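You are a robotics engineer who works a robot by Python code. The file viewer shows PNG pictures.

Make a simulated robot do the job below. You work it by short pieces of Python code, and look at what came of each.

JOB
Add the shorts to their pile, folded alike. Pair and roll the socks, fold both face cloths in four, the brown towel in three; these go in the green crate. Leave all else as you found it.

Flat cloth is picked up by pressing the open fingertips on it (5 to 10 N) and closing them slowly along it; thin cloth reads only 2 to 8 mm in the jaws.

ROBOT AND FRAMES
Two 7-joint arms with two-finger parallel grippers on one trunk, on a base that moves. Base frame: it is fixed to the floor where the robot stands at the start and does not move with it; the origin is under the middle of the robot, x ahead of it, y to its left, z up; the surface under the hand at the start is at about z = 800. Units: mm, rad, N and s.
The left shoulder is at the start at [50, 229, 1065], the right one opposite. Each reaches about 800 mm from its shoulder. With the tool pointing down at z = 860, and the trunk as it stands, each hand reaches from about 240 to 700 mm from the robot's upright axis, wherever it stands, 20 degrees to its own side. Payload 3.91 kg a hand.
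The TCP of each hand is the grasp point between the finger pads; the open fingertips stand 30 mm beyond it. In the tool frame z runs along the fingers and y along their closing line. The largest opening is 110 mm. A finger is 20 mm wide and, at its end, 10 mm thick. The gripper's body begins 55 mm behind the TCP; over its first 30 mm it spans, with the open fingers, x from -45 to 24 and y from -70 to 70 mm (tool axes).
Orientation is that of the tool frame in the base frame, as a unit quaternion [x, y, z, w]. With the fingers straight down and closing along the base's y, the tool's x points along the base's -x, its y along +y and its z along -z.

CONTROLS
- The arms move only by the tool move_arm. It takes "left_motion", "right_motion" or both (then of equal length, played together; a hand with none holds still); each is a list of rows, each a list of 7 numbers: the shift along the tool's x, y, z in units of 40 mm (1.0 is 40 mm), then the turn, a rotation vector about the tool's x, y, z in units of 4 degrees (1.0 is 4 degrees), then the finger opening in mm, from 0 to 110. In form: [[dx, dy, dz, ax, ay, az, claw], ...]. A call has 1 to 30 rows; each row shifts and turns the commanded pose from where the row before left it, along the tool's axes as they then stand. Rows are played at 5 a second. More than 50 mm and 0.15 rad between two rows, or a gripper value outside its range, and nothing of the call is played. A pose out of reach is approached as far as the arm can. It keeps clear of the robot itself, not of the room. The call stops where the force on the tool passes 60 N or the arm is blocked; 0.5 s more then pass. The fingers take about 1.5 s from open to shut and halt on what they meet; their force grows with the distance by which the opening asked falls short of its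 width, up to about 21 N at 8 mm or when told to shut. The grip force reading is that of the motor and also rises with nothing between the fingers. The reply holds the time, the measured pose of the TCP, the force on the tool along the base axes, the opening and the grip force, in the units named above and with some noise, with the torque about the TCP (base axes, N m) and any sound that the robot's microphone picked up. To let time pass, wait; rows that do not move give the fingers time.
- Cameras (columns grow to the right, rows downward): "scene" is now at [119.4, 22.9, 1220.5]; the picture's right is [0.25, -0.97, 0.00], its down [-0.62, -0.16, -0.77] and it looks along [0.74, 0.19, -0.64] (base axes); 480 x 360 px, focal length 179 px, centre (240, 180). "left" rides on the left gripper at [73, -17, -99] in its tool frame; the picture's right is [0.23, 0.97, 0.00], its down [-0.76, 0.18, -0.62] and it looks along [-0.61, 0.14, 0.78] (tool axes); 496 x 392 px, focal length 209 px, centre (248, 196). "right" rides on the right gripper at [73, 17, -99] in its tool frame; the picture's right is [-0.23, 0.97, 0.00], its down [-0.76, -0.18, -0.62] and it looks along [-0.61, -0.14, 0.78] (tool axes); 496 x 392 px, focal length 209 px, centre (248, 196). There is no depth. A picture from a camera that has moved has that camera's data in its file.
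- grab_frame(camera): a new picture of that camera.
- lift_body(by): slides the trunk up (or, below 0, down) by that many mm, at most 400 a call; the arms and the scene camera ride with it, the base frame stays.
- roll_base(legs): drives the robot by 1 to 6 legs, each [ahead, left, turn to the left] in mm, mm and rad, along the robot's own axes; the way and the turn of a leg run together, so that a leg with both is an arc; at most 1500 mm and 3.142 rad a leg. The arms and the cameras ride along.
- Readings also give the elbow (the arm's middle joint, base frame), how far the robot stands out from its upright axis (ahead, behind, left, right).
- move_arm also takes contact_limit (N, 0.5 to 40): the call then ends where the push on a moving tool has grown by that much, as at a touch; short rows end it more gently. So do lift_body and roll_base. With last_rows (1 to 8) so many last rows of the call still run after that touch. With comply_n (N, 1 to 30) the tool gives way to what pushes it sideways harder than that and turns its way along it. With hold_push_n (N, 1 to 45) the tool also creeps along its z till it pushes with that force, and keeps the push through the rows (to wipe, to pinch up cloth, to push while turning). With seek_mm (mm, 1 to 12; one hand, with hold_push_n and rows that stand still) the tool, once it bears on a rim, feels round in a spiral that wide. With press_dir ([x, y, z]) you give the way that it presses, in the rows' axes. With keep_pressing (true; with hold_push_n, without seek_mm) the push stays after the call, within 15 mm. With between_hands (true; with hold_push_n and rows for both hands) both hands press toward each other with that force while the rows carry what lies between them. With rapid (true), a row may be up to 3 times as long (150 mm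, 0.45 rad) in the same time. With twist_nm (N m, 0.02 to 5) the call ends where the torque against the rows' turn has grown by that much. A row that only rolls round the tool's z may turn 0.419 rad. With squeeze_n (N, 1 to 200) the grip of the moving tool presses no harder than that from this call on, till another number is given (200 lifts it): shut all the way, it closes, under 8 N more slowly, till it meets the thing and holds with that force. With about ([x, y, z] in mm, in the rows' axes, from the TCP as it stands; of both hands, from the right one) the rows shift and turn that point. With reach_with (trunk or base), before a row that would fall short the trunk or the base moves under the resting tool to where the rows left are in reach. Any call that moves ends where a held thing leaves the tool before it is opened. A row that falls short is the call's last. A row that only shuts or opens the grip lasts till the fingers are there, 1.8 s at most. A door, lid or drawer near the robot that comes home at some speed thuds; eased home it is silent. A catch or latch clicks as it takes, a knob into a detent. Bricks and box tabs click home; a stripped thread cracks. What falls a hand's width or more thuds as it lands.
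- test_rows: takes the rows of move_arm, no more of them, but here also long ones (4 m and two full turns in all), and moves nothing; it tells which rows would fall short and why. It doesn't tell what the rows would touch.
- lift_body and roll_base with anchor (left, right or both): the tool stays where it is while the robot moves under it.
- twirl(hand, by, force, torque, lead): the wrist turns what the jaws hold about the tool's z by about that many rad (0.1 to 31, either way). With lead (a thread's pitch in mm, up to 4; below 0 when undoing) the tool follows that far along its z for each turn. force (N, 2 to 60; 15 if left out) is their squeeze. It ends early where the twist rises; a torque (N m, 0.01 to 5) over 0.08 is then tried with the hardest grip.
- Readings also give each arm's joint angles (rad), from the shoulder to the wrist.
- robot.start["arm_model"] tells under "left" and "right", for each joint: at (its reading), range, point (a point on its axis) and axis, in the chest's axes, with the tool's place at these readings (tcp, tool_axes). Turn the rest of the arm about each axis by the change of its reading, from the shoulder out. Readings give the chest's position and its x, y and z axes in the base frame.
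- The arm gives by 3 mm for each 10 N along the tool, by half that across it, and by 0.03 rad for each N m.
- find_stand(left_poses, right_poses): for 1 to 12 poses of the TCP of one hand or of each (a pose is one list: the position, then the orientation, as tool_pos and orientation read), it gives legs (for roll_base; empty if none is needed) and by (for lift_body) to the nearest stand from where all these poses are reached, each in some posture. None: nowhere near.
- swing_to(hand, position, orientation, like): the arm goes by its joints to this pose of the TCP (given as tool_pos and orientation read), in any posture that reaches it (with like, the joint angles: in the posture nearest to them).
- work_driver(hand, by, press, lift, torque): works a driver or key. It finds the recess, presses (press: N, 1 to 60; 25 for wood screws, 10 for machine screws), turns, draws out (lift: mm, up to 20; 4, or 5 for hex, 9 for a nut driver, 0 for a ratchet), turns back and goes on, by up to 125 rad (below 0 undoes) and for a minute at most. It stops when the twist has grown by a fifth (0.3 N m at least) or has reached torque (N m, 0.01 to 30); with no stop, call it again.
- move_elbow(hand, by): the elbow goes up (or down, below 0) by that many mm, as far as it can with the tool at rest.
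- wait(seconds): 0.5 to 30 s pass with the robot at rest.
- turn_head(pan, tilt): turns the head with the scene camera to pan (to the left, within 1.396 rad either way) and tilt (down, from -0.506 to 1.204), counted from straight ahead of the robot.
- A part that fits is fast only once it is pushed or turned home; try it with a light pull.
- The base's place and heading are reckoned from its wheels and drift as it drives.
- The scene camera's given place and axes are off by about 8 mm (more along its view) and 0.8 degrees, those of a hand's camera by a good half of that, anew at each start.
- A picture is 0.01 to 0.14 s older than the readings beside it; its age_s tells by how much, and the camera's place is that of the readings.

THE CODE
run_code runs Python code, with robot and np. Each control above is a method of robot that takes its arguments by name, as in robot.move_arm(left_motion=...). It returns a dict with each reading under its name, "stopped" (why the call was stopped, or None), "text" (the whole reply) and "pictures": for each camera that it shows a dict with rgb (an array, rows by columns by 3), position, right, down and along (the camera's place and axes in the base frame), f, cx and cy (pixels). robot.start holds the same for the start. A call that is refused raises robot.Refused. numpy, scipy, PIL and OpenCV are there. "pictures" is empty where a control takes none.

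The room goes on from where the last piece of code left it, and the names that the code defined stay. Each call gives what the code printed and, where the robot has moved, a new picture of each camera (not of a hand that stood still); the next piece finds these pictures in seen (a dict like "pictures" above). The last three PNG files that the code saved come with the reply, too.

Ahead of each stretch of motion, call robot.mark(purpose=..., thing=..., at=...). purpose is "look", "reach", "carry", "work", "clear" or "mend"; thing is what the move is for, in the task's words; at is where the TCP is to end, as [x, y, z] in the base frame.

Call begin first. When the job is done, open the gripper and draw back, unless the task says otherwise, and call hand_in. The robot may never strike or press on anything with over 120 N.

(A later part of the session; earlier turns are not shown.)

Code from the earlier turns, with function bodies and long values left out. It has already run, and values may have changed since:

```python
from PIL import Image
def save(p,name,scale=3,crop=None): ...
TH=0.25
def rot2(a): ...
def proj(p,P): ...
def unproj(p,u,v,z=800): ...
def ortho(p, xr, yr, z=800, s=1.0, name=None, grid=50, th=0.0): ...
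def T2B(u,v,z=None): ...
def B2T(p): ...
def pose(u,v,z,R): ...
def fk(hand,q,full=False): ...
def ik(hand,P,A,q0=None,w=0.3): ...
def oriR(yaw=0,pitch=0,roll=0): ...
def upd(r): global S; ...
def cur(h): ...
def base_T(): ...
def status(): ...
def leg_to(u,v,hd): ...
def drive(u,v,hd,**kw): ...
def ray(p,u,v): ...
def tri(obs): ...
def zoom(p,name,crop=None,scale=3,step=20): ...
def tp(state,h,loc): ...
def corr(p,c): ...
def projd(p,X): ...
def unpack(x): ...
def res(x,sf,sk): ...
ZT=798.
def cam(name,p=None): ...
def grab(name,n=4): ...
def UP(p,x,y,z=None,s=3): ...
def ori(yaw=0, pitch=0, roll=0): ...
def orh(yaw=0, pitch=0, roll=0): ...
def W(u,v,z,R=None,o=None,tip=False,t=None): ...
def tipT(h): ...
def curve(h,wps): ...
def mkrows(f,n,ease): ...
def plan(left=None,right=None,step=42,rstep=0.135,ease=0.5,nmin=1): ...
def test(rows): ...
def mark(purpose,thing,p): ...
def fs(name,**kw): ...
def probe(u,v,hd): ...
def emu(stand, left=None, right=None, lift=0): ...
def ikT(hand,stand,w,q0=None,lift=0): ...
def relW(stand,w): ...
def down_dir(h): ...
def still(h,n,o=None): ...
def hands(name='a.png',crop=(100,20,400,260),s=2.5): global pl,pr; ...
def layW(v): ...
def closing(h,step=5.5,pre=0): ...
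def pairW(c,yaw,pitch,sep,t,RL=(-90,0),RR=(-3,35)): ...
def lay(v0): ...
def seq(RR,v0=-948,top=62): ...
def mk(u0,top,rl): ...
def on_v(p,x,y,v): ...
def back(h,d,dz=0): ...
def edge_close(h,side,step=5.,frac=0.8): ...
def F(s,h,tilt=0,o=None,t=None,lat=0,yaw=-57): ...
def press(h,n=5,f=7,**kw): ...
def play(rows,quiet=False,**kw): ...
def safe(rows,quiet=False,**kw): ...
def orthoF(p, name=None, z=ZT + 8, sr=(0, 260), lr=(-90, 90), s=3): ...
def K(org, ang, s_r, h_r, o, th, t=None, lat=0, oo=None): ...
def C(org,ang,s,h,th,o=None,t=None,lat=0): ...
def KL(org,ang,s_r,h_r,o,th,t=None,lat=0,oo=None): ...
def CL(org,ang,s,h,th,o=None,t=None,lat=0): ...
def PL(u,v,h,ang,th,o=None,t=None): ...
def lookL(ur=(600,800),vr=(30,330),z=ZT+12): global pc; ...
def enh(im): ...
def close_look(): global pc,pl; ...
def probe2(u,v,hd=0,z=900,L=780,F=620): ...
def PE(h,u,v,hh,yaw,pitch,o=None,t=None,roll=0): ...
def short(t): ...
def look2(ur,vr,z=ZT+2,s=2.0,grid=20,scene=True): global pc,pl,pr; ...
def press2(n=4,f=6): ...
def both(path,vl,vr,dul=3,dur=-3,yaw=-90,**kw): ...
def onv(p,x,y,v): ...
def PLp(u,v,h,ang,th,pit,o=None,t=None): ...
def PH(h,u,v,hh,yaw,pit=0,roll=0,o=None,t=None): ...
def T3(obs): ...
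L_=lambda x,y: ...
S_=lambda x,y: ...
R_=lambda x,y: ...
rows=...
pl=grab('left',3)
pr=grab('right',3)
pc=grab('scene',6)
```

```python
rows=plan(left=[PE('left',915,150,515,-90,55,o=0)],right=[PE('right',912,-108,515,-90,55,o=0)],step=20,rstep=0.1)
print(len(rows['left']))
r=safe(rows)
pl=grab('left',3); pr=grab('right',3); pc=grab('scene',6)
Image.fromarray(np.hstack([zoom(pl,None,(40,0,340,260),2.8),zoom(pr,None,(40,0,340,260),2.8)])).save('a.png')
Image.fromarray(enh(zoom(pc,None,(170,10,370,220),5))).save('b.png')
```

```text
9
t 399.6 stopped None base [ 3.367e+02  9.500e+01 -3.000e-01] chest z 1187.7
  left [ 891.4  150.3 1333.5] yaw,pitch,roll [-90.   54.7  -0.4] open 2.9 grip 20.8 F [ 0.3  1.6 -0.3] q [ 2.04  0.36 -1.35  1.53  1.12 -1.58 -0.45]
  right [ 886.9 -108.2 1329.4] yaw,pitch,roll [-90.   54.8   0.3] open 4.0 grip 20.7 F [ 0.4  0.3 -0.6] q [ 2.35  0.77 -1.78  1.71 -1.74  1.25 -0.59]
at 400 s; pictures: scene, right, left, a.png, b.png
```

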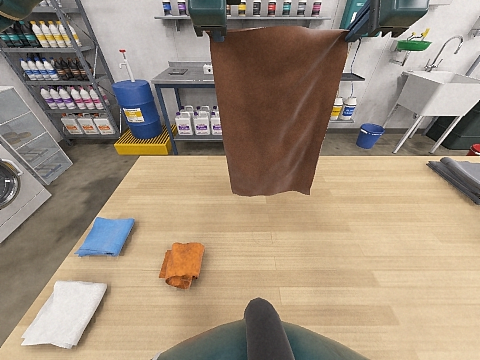

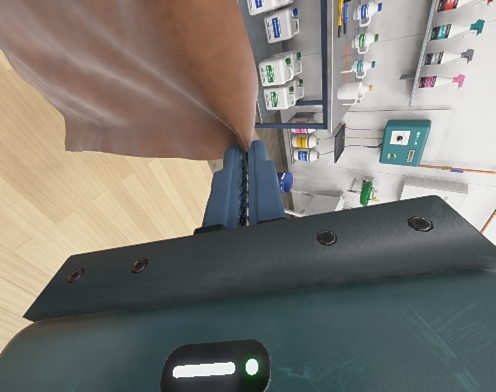

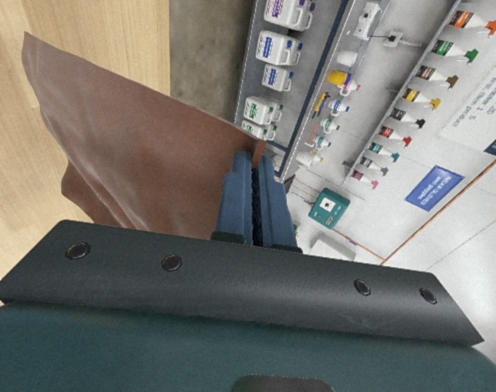

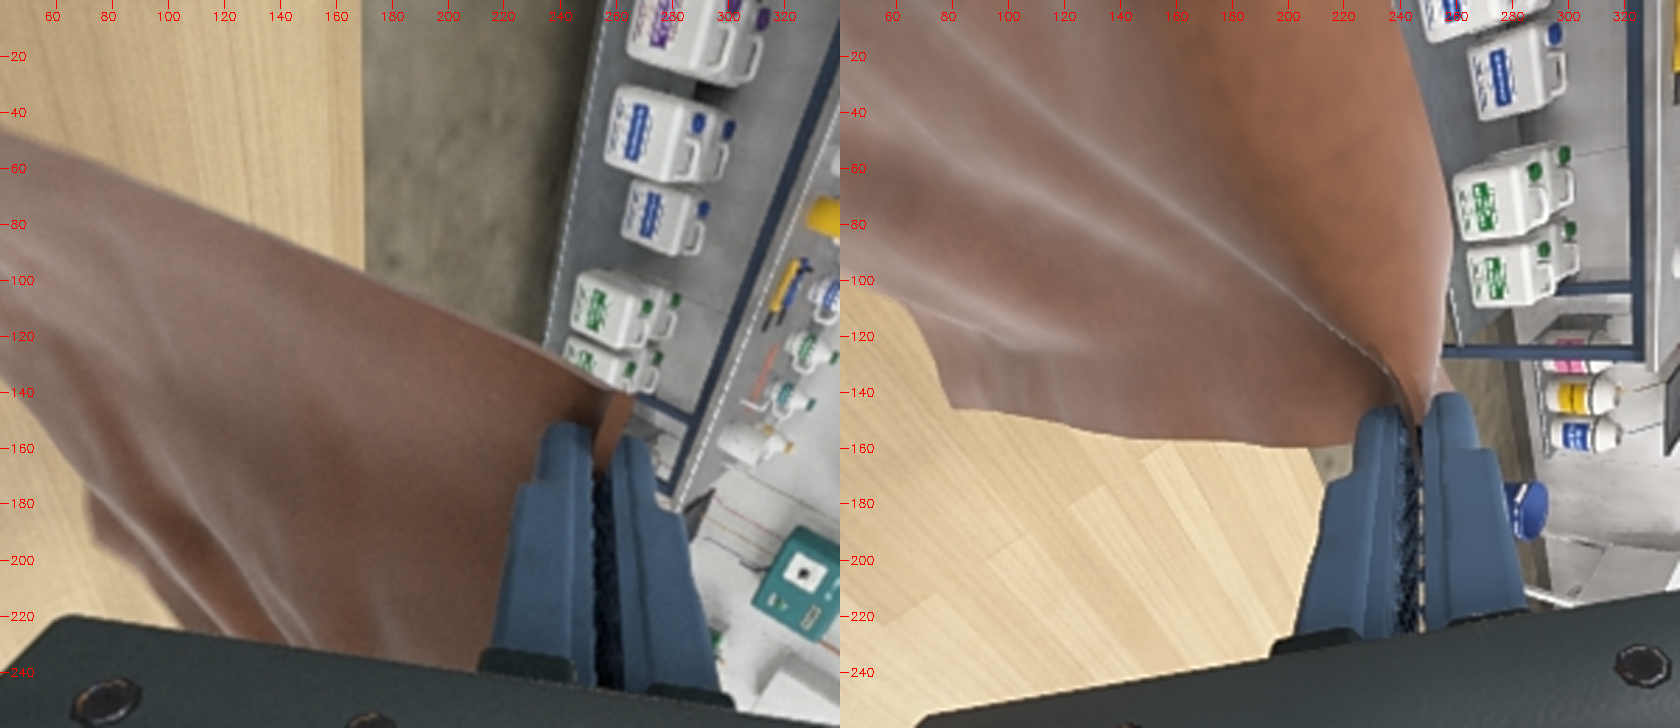

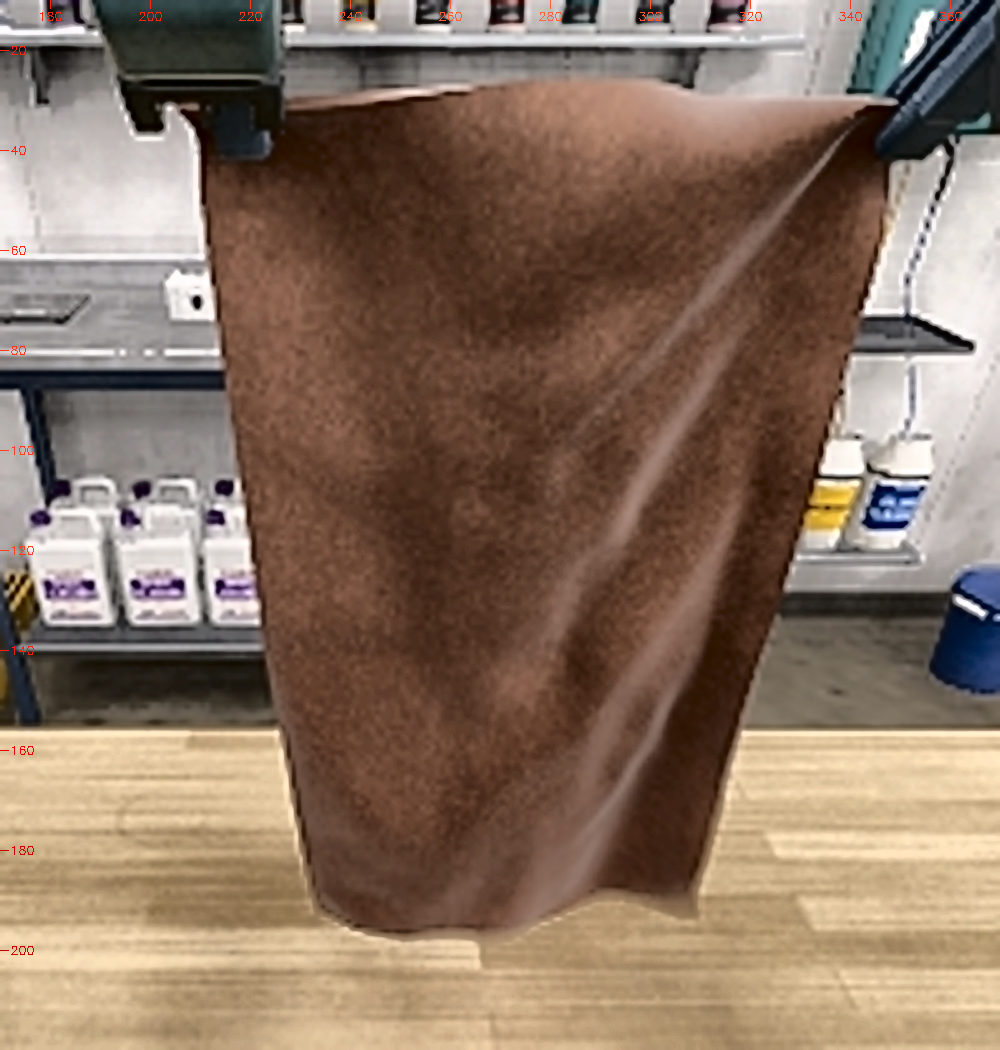

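```python
def onu(p,x,y,u):
    o,d=ray(p,x,y); o=B2T(np.array(o)); e=B2T(np.array(ray(p,x,y)[0])+1000*np.array(d)); t=(u-o[0])/(e[0]-o[0]); return (o+t*(e-o)-[0,0,ZT]).round(1)
Z=lambda x,y:(170+x/5,10+y/5)
for nm,q in [('TL',(178,105)),('TLside',(203,170)),('TR',(895,100)),('TRside',(886,200)),('midL',(250,550)),('midR',(800,550)),('BL',(316,906)),('BR',(697,917)),('Bm',(430,938))]: print(nm,onu(pc,*Z(*q),915))
print('BL',T3([(pc,*Z(316,906)),(pl,24,31)]))
print('BR',T3([(pc,*Z(697,917)),(pr,65.5,150)]))
print(tipT('left'),tipT('right'))
```

```text
TL [915.  175.1 521.9]
TLside [915.  167.5 501.7]
TR [ 915.  -103.4  524.2]
TRside [ 915.  -112.7  492.7]
midL [915.  160.  342.3]
midR [ 915.  -128.1  343.4]
BL [915.  131.4  75.2]
BR [ 915.  -147.4   65.2]
Bm [915.   46.6  41.3]
BL (array([949.7, 137.5,  37.4]), [(np.float64(-1.1), np.float64(0.4)), (np.float64(2.3), np.float64(3.4))])
BR (array([ 898.1, -139.6,   82.5]), [(np.float64(0.4), np.float64(0.1)), (np.float64(-0.3), np.float64(-0.8))])
[ 915.89288298  150.13529542 1316.17011179] [ 911.40951204 -108.01182257 1312.0928671 ]
at 400 s; pictures: none, as the robot has not moved
```

```python
mark('work','brown towel: lay it flat',(715,150,ZT+310))
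P=[(908,470,52,0.16),(868,446,46,0.36),(795,368,32,0.68),(715,282,18,1.0)]
rows=plan(left=[PE('left',u+2,150,h,-90,p,o=0,t=t) for u,h,p,t in P],right=[PE('right',u-2,-109,h-22,-90,p,o=0,t=t) for u,h,p,t in P],step=20,rstep=0.1,ease=0.4)
print(len(rows['left']))
r=safe(rows)
pl=grab('left',3); pr=grab('right',3); pc=grab('scene',6)
Image.fromarray(np.hstack([zoom(pl,None,(100,0,496,260),2.3),zoom(pr,None,(100,0,496,260),2.3)])).save('a.png')
look2((660,1000),(-200,220),z=ZT+3,s=1.45)
```

```text
21
t 404.7 stopped None base [ 3.367e+02  9.500e+01 -3.000e-01] chest z 1188.4
  left [ 707.2  148.8 1112.8] yaw,pitch,roll [-89.7  17.7   0.3] open 2.9 grip 20.8 F [ 0.1  0.6 -0.3] q [ 1.79  0.47 -1.42  2.11  1.56 -1.72  0.08]
  right [ 704.5 -109.4 1085.9] yaw,pitch,roll [-90.   18.2   0. ] open 3.7 grip 20.8 F [0.2 0.5 0.1] q [ 2.19  1.01 -1.94  2.34 -1.53  1.38 -0.28]
at 406 s; pictures: scene, right, left, a.png, o1.png
```

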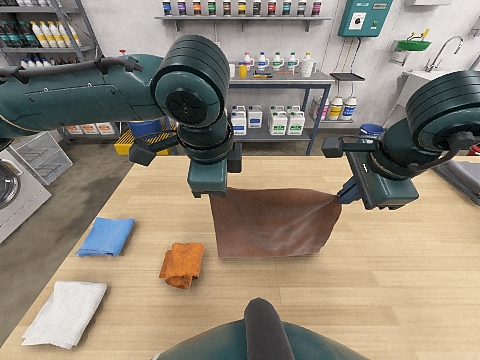

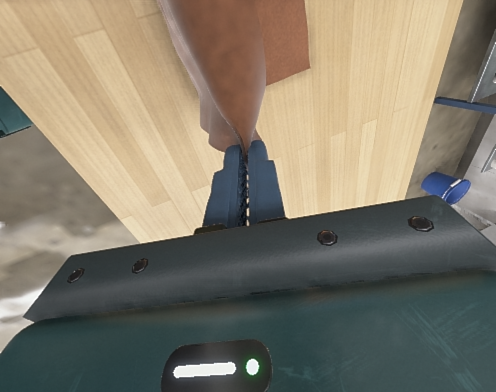

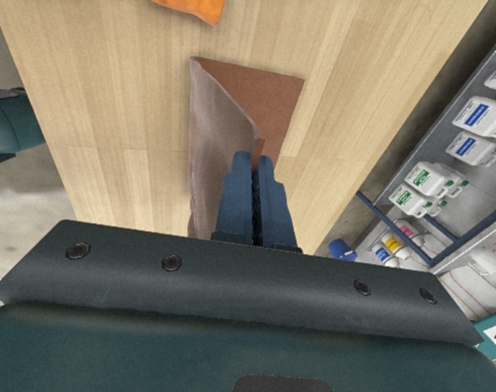

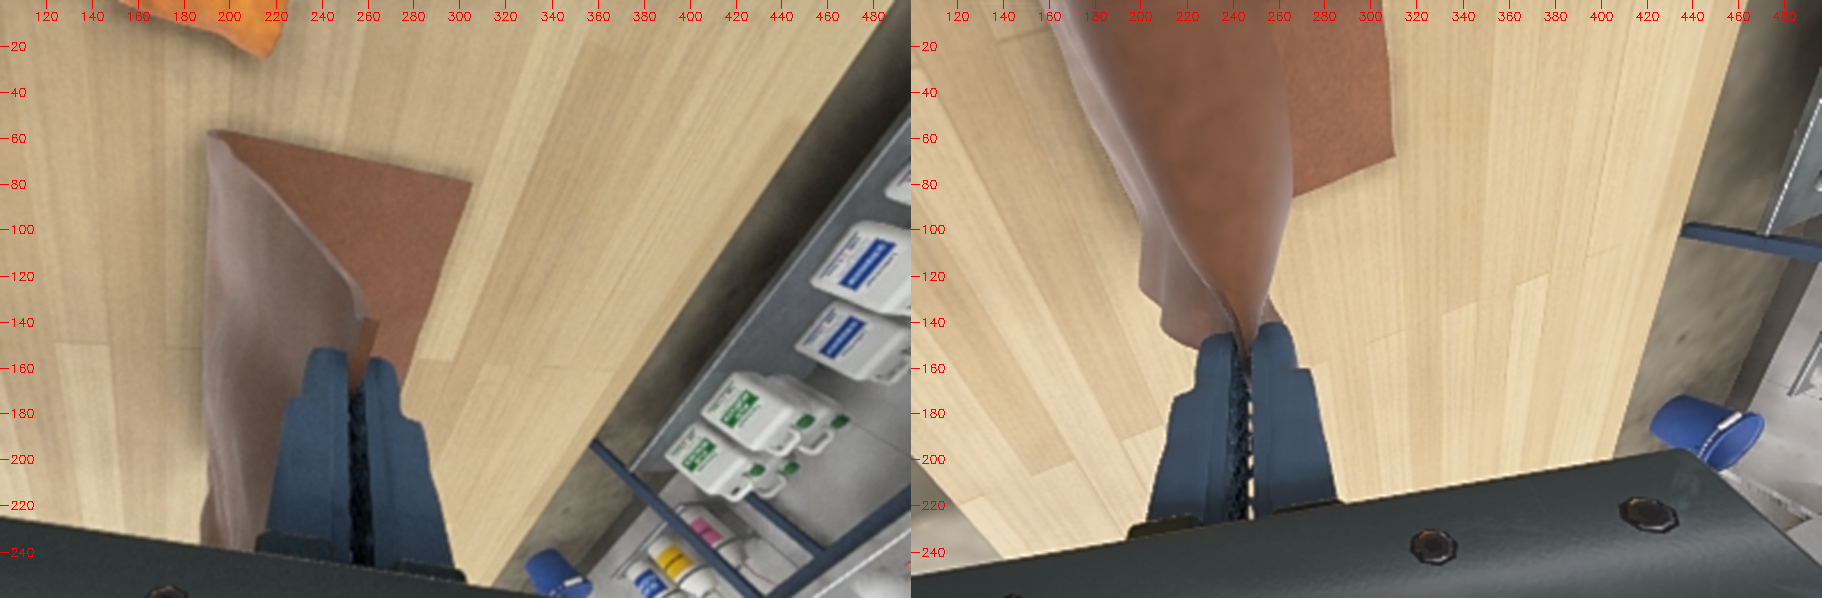

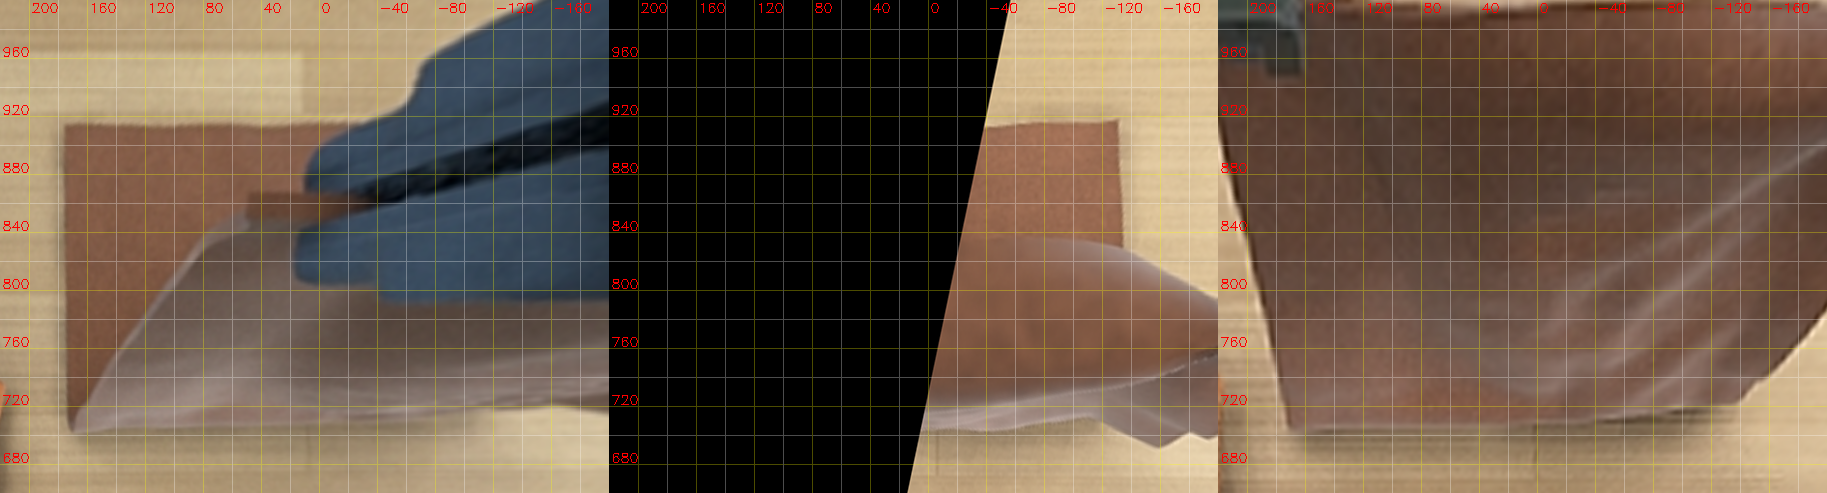

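```python
P=[(650,212,8,0.3),(597,140,-2,0.62),(620,105,-22,0.78),(660,70,-36,1.0)]
rows=plan(left=[PE('left',u+2,150,h,-90,p,o=0,t=t) for u,h,p,t in P],right=[PE('right',u-2-(0 if p>-10 else 8),-109,h-(24 if p>-10 else 16),-90,p,o=0,t=t) for u,h,p,t in P],step=20,rstep=0.1,ease=0.4)
print(len(rows['left']))
print(robot.test_rows(**{h+'_motion':r for h,r in rows.items()})['text'])
for p in (-30,-40,-48):
    print(p,short(emu(base_T(),left=[PE('left',600,150,140,-90,0),PE('left',712,150,17,-90,p),PE('left',740,150,30,-90,p)],right=[PE('right',600,-109,120,-90,0),PE('right',690,-109,17,-90,p),PE('right',735,-109,30,-90,p)])))
```

```text
26
right hand would fall short: row 12 (row 12: joint 4 at its end (1 is at the shoulder); short by 9.0 mm and 0.0 rad; another posture of the arm reaches the last pose; with reach_with the robot looks for a place from which the rows are in reach)
-30 every row is in reach
-40 every row is in reach
-48 every row is in reach
at 406 s; pictures: scene
```

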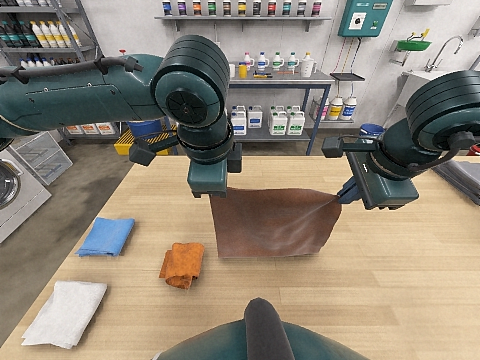

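```python
mark('work','brown towel: fold in three',(690,150,ZT+75))
P=[(650,212,0,0.32),(597,140,-16,0.64),(620,105,-28,0.8),(664,66,-40,1.0)]
rows=plan(left=[PE('left',u+2,150,h,-90,p,o=0,t=t) for u,h,p,t in P],right=[PE('right',u-2-(0 if p>-20 else 8),-109,h-(24 if p>-20 else 16),-90,p,o=0,t=t) for u,h,p,t in P],step=20,rstep=0.1,ease=0.4)
print(len(rows['left']))
r=safe(rows)
look2((540,940),(-200,220),z=ZT+5,s=1.45)
Image.fromarray(np.hstack([zoom(pl,None,(0,0,496,260),1.9),zoom(pr,None,(0,0,496,260),1.9)])).save('a.png')
```

```text
19
t 410.1 stopped None base [336.7  95.   -0.5] chest z 1189.4
  left [686.  150.2 890.4] yaw,pitch,roll [-90.1 -39.8   0. ] open 2.9 grip 21.2 F [ 0.9 -0.8  0.5] q [ 1.25  0.35 -1.6   1.46  1.91 -1.7  -0.44]
  right [ 673.1 -107.9  869.9] yaw,pitch,roll [-90.1 -40.1   0.2] open 3.7 grip 21.0 F [-0.2  0.3  0.3] q [ 1.55  0.65 -2.12  1.63 -1.05  1.47 -0.78]
at 410 s; pictures: scene, right, left, o1.png, a.png
```

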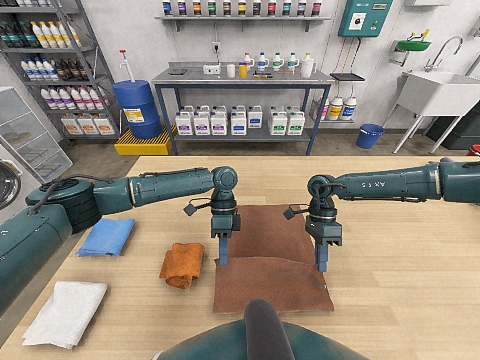

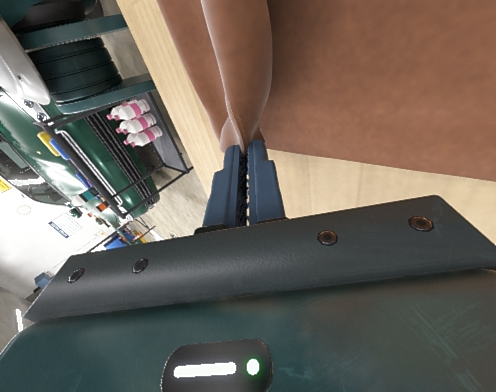

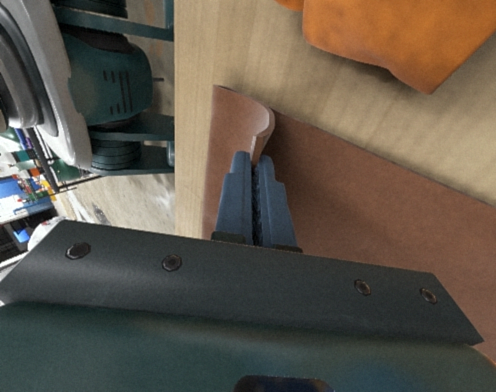

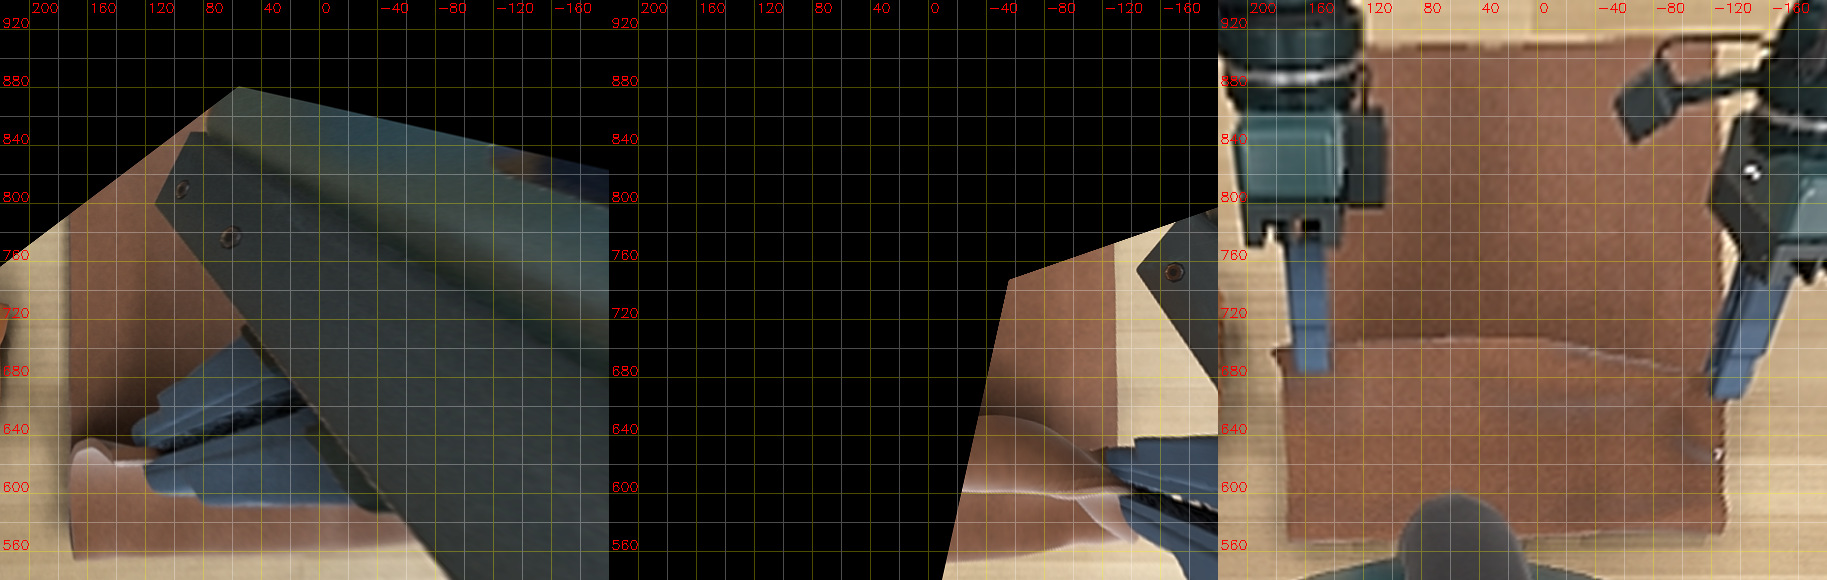

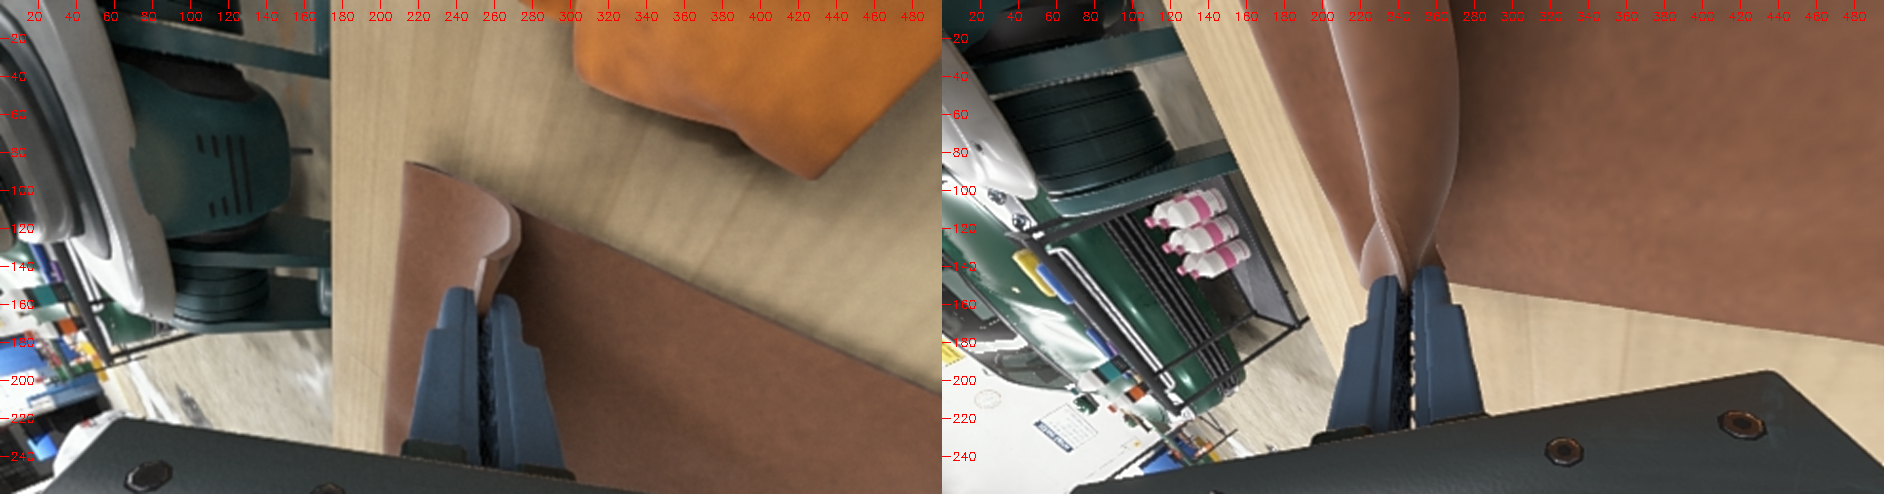

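```python
rows=plan(left=[PE('left',690,150,42,-90,-46,o=0,t=0.55),PE('left',710,150,17,-90,-48,o=0,t=1)],right=[PE('right',676,-110,33,-90,-46,o=0,t=0.55),PE('right',694,-110,17,-90,-48,o=0,t=1)],step=12,rstep=0.1)
r=safe(rows)
look2((540,940),(-200,220),z=ZT+6,s=1.45)
Image.fromarray(np.hstack([enh(zoom(pl,None,(170,50,370,210),4.5)),enh(zoom(pr,None,(150,20,350,180),4.5))])).save('a.png')
Image.fromarray(enh(zoom(pc,None,(200,220,350,325),8))).save('b.png')
```

```text
t 412.4 stopped None base [336.7  95.   -0.5] chest z 1189.4
  left [732.6 149.9 839. ] yaw,pitch,roll [-90.  -47.7  -0.2] open 2.9 grip 21.3 F [ 1.2 -0.9  1.1] q [ 1.17  0.14 -1.62  0.92  1.91 -1.83 -0.75]
  right [ 716.3 -110.6  835.5] yaw,pitch,roll [-90.1 -48.1   0.1] open 3.7 grip 20.8 F [-0.6  0.4  0.6] q [ 1.4   0.47 -2.09  1.19 -0.97  1.64 -0.99]
at 412 s; pictures: scene, right, left, o1.png, a.png, b.png
```

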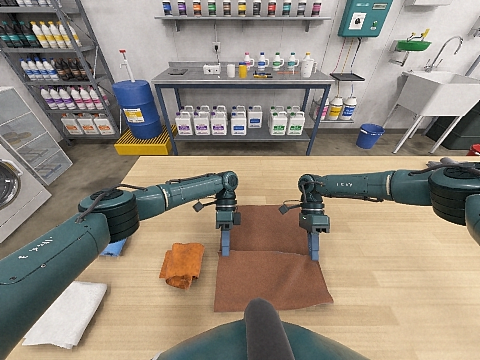

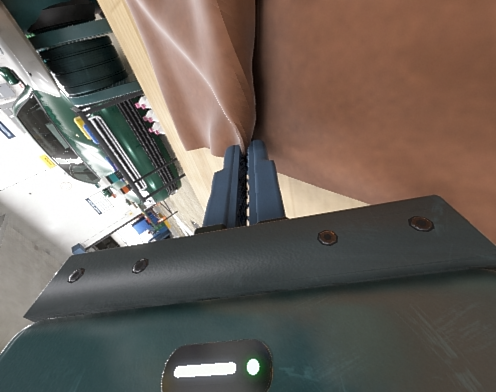

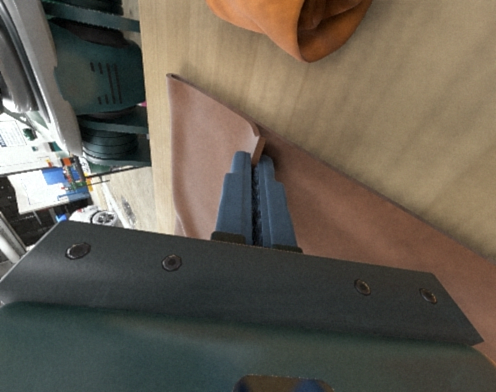

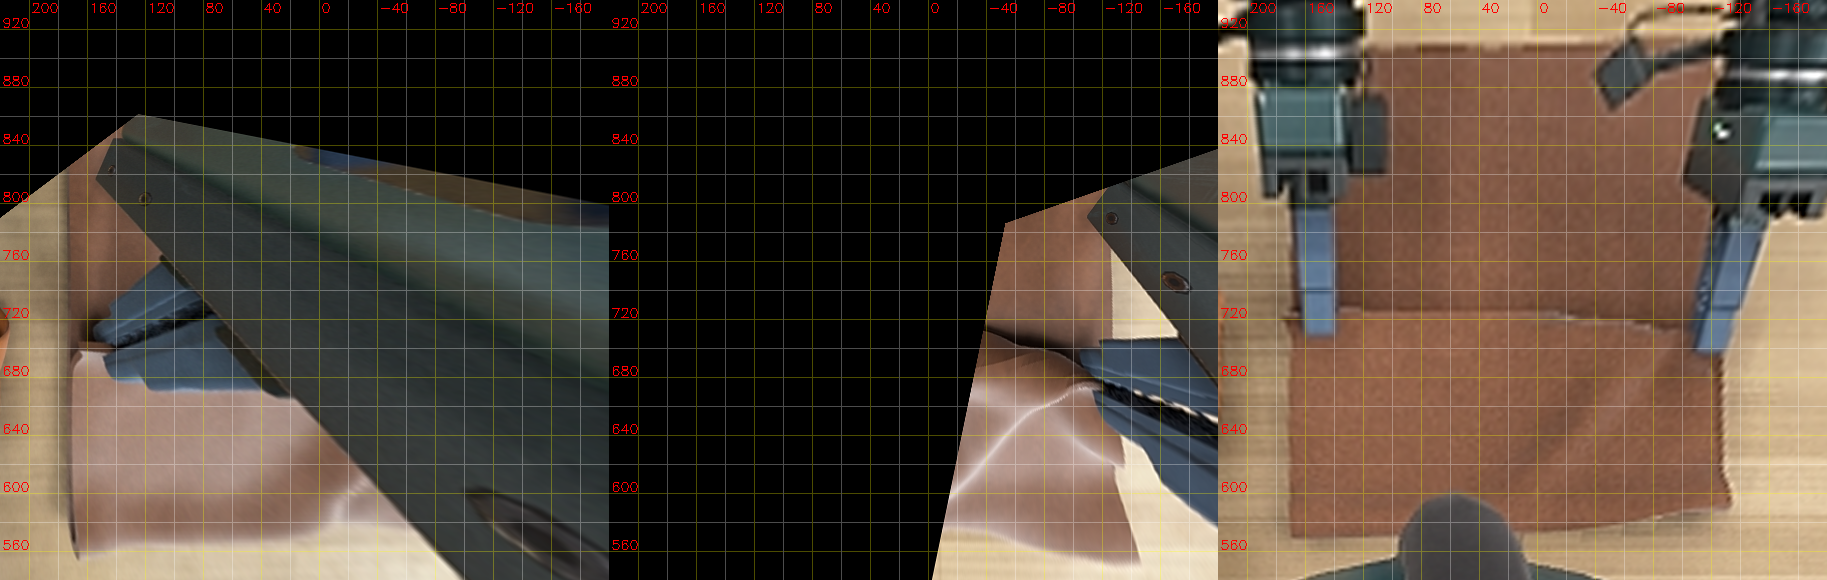

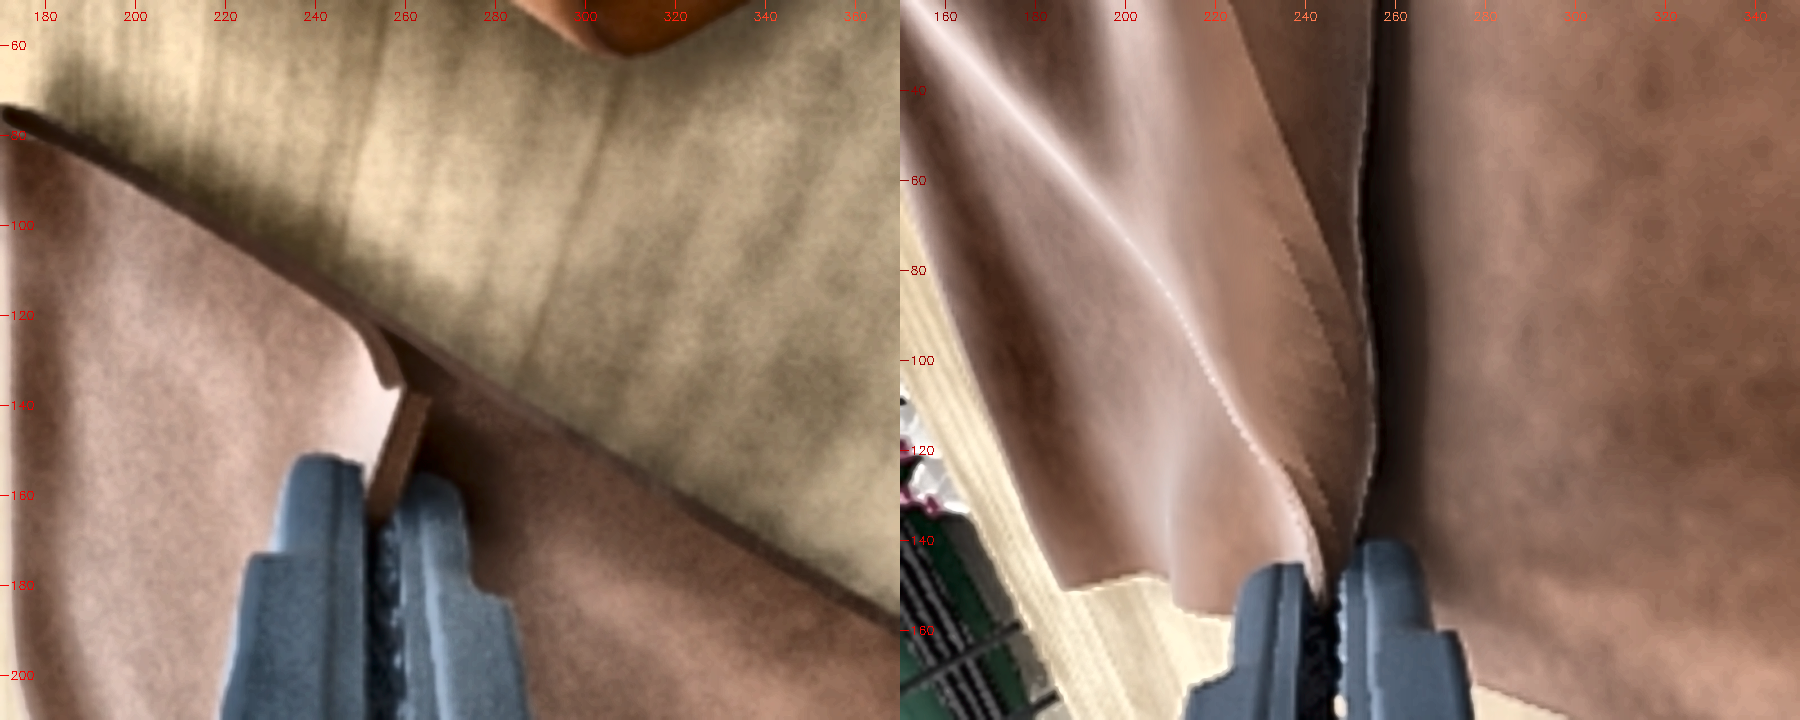

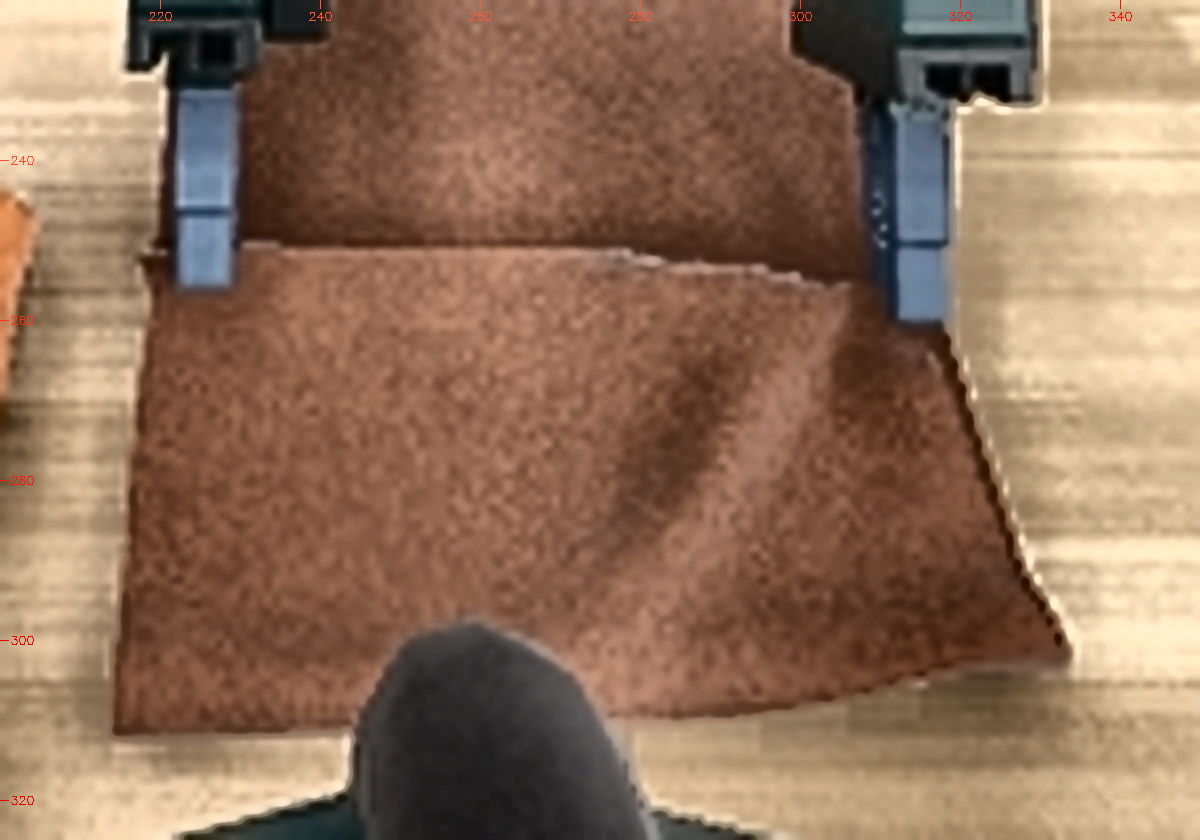

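```python
mark('clear','brown towel',(750,150,ZT+70))
rows=plan(left=[PE('left',706,150,23,-90,-47,o=20,t=0.3),PE('left',730,150,29,-90,-46,o=28,t=0.65),PE('left',752,150,48,-90,-36,o=33,t=1)],
          right=[PE('right',688,-110,23,-90,-47,o=20,t=0.3),PE('right',716,-110,29,-90,-46,o=28,t=0.65),PE('right',745,-108,48,-90,-36,o=33,t=1)],step=11,rstep=0.12,ease=0.15)
print(len(rows['left']))
r=safe(rows,quiet=True)
mark('reach','brown towel: far corners',(898,142,ZT+72))
rows=plan(left=[PE('left',820,146,62,-90,-18,o=34,t=0.5),PE('left',898,142,42,-90,-2,o=34,t=1)],
          right=[PE('right',820,-102,62,-90,-18,o=34,t=0.5),PE('right',900,-97,42,-90,-2,o=34,t=1)],step=28,rstep=0.12,ease=0.4)
print(len(rows['left']))
r=safe(rows)
look2((540,960),(-200,220),z=ZT+4,s=1.5)
Image.fromarray(enh(zoom(pc,None,(200,190,350,325),7))).save('b.png')
```

```text
11
7
t 417.1 stopped None base [ 3.367e+02  9.510e+01 -3.000e-01] chest z 1188.8
  left [898.8 142.7 873.4] yaw,pitch,roll [-89.9  -1.8  -0.1] open 33.4 grip 0.1 F [-0.  -0.4  0.1] q [ 1.38  0.12 -1.66  0.91  1.51 -1.38 -0.76]
  right [900.9 -97.3 869.5] yaw,pitch,roll [-89.9  -1.9  -0. ] open 33.4 grip 0.2 F [-0.3  0.4  0.4] q [ 1.58  0.41 -2.07  1.1  -1.3   1.16 -0.95]
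at 417 s; pictures: scene, right, left, o1.png, b.png
```

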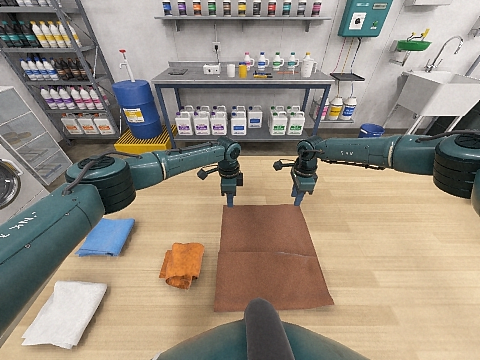

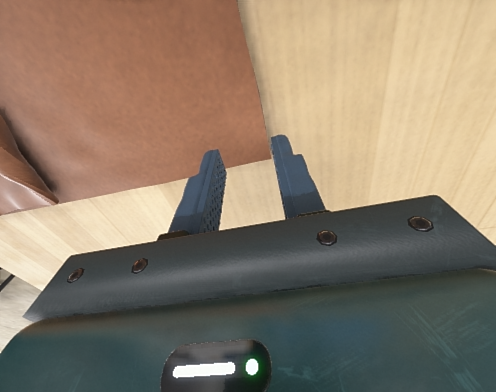

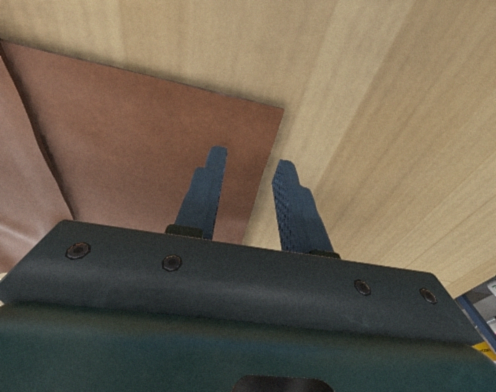

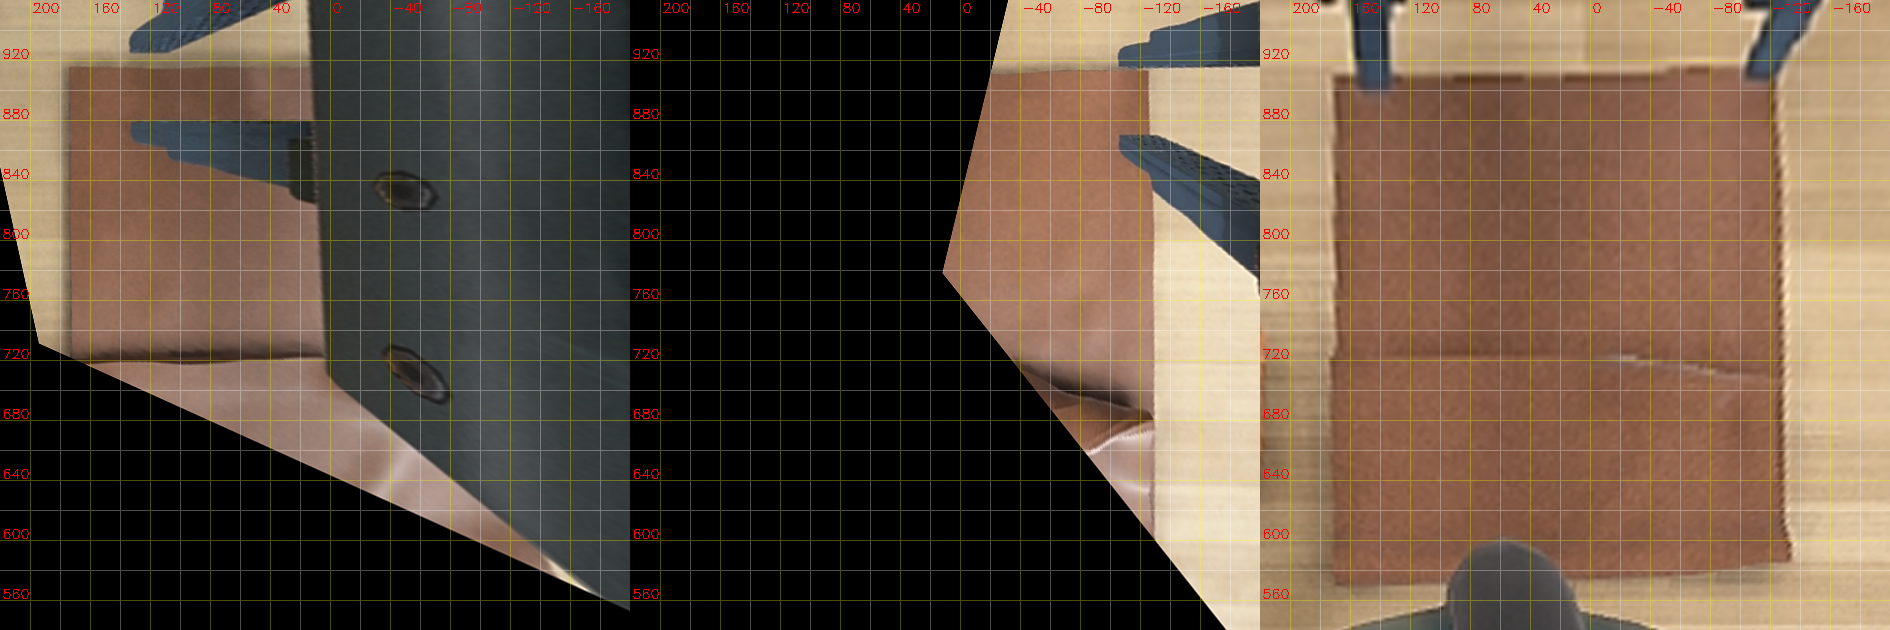

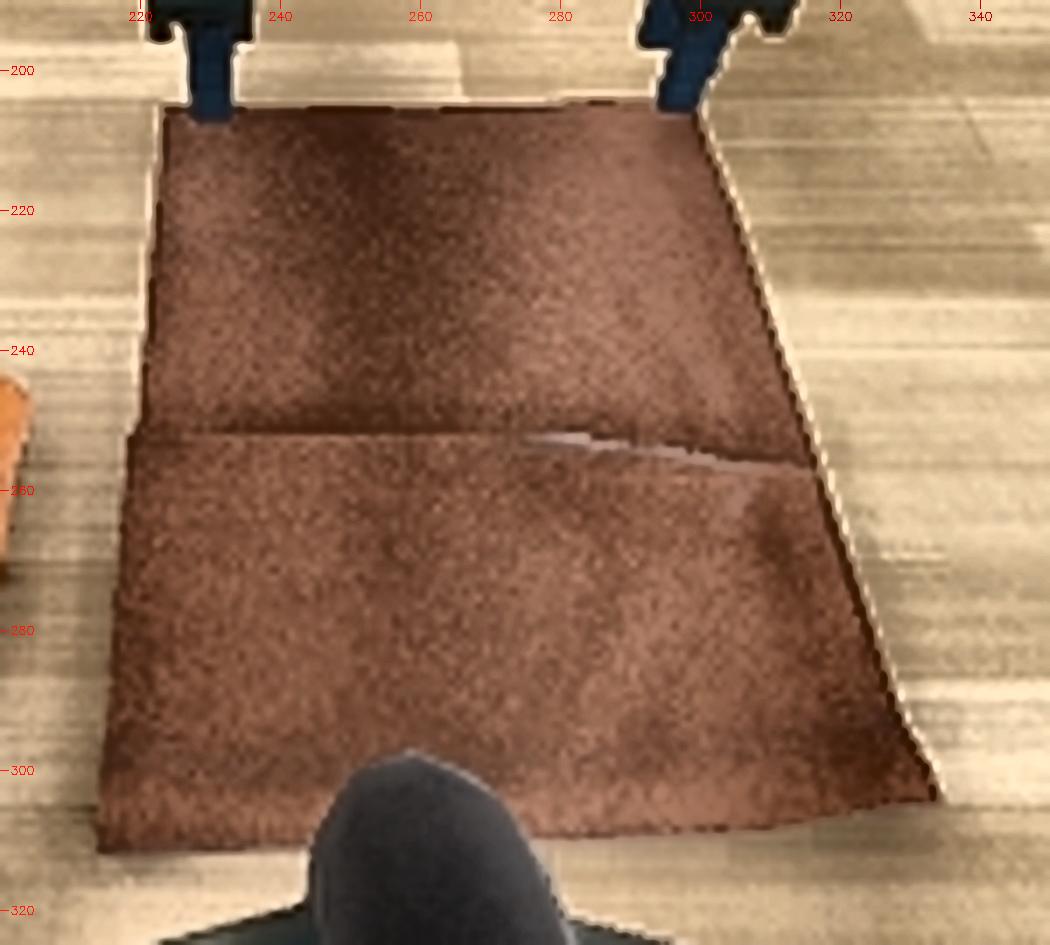

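```python
pr=grab('right',16); pc=grab('scene',16)
a=enh(zoom(pr,None,(0,90,110,230),7)); b=enh(zoom(pc,None,(275,235,335,305),14))
Image.fromarray(np.hstack([a,b])).save('a.png')
```

```text
at 417 s; pictures: a.png
```

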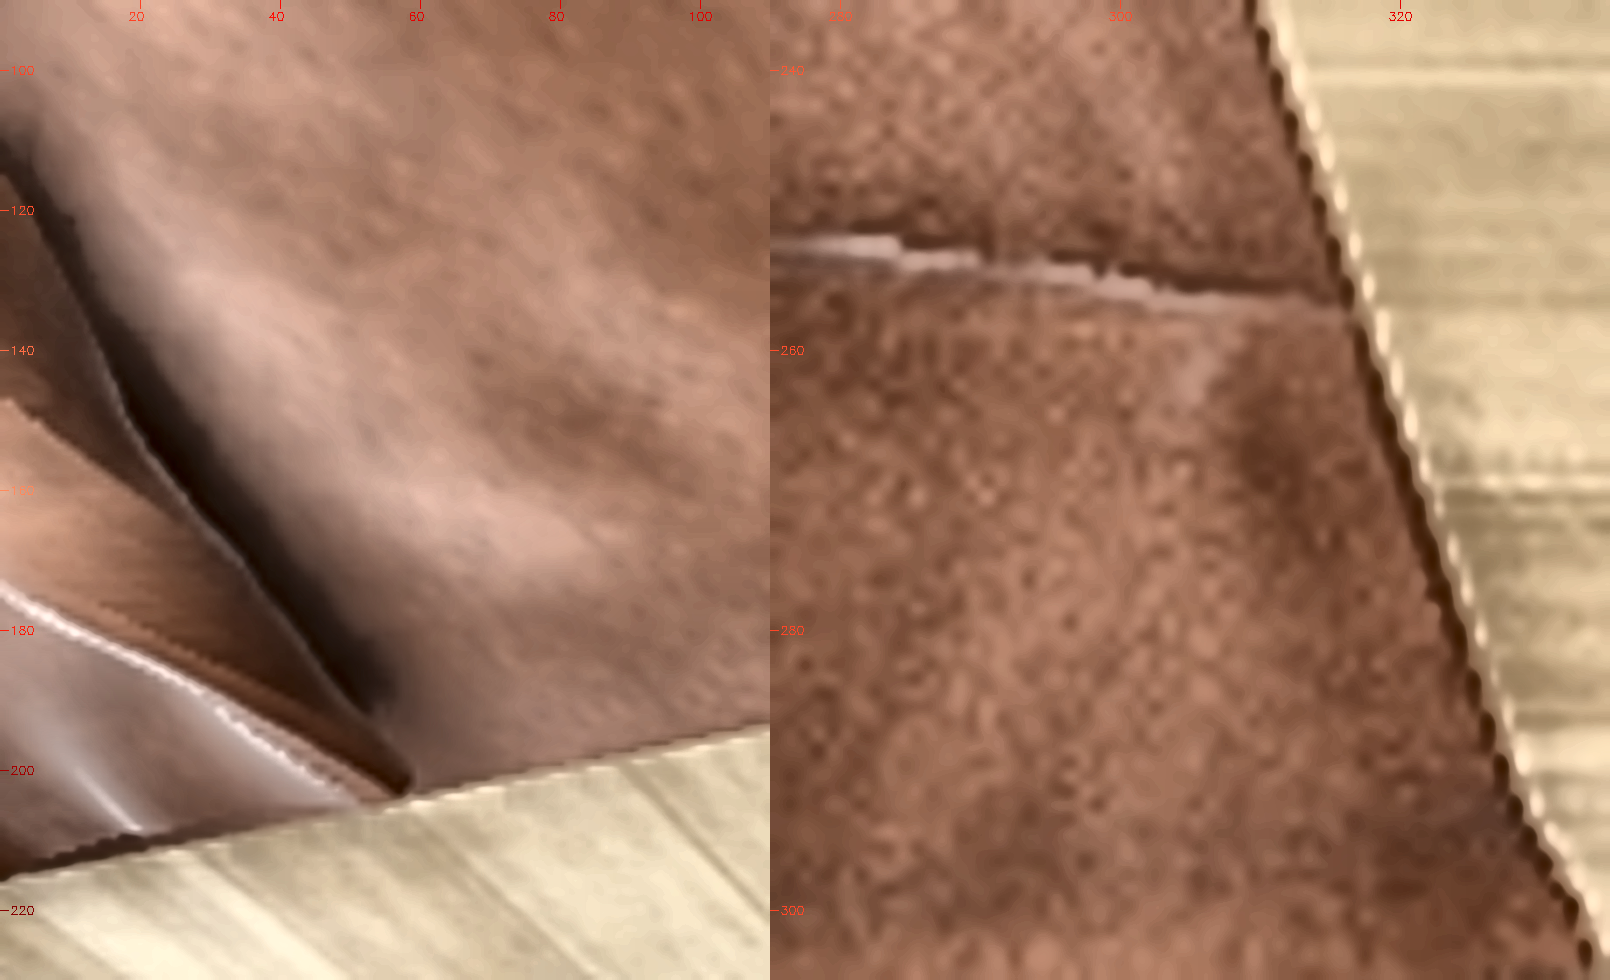

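```python
mark('mend','brown towel: tucked corner',(672,-108,ZT+36))
rows=plan(right=[PE('right',780,-104,62,-90,0,o=31,t=0.45),PE('right',678,-108,40,-90,2,o=31,t=0.85),PE('right',674,-108,24,-90,2,o=31,t=1)],step=28,rstep=0.12,ease=0.5)
print(len(rows['right']))
r=safe(rows)
pr=grab('right',8)
Image.fromarray(enh(zoom(pr,None,(120,0,400,230),4.5))).save('a.png')
ortho(pr,(570,780),(-160,-20),z=ZT+10,s=4.5,th=TH,grid=20,name='o1.png');
```

```text
15
t 420.4 stopped None base [ 3.367e+02  9.500e+01 -3.000e-01] chest z 1190.0
  left [898.6 142.7 873.8] yaw,pitch,roll [-89.8  -1.8  -0.1] open 33.4 grip 0.0 F [ 0.6  0.3 -0.1] q [ 1.37  0.12 -1.66  0.92  1.51 -1.38 -0.76]
  right [ 672.5 -107.   851.3] yaw,pitch,roll [-90.    1.8   0.1] open 30.6 grip 0.0 F [-0.   0.3  0.3] q [ 1.63  0.86 -2.2   2.16 -1.93  1.06 -0.18]
at 420 s; pictures: scene, right, a.png, o1.png
```

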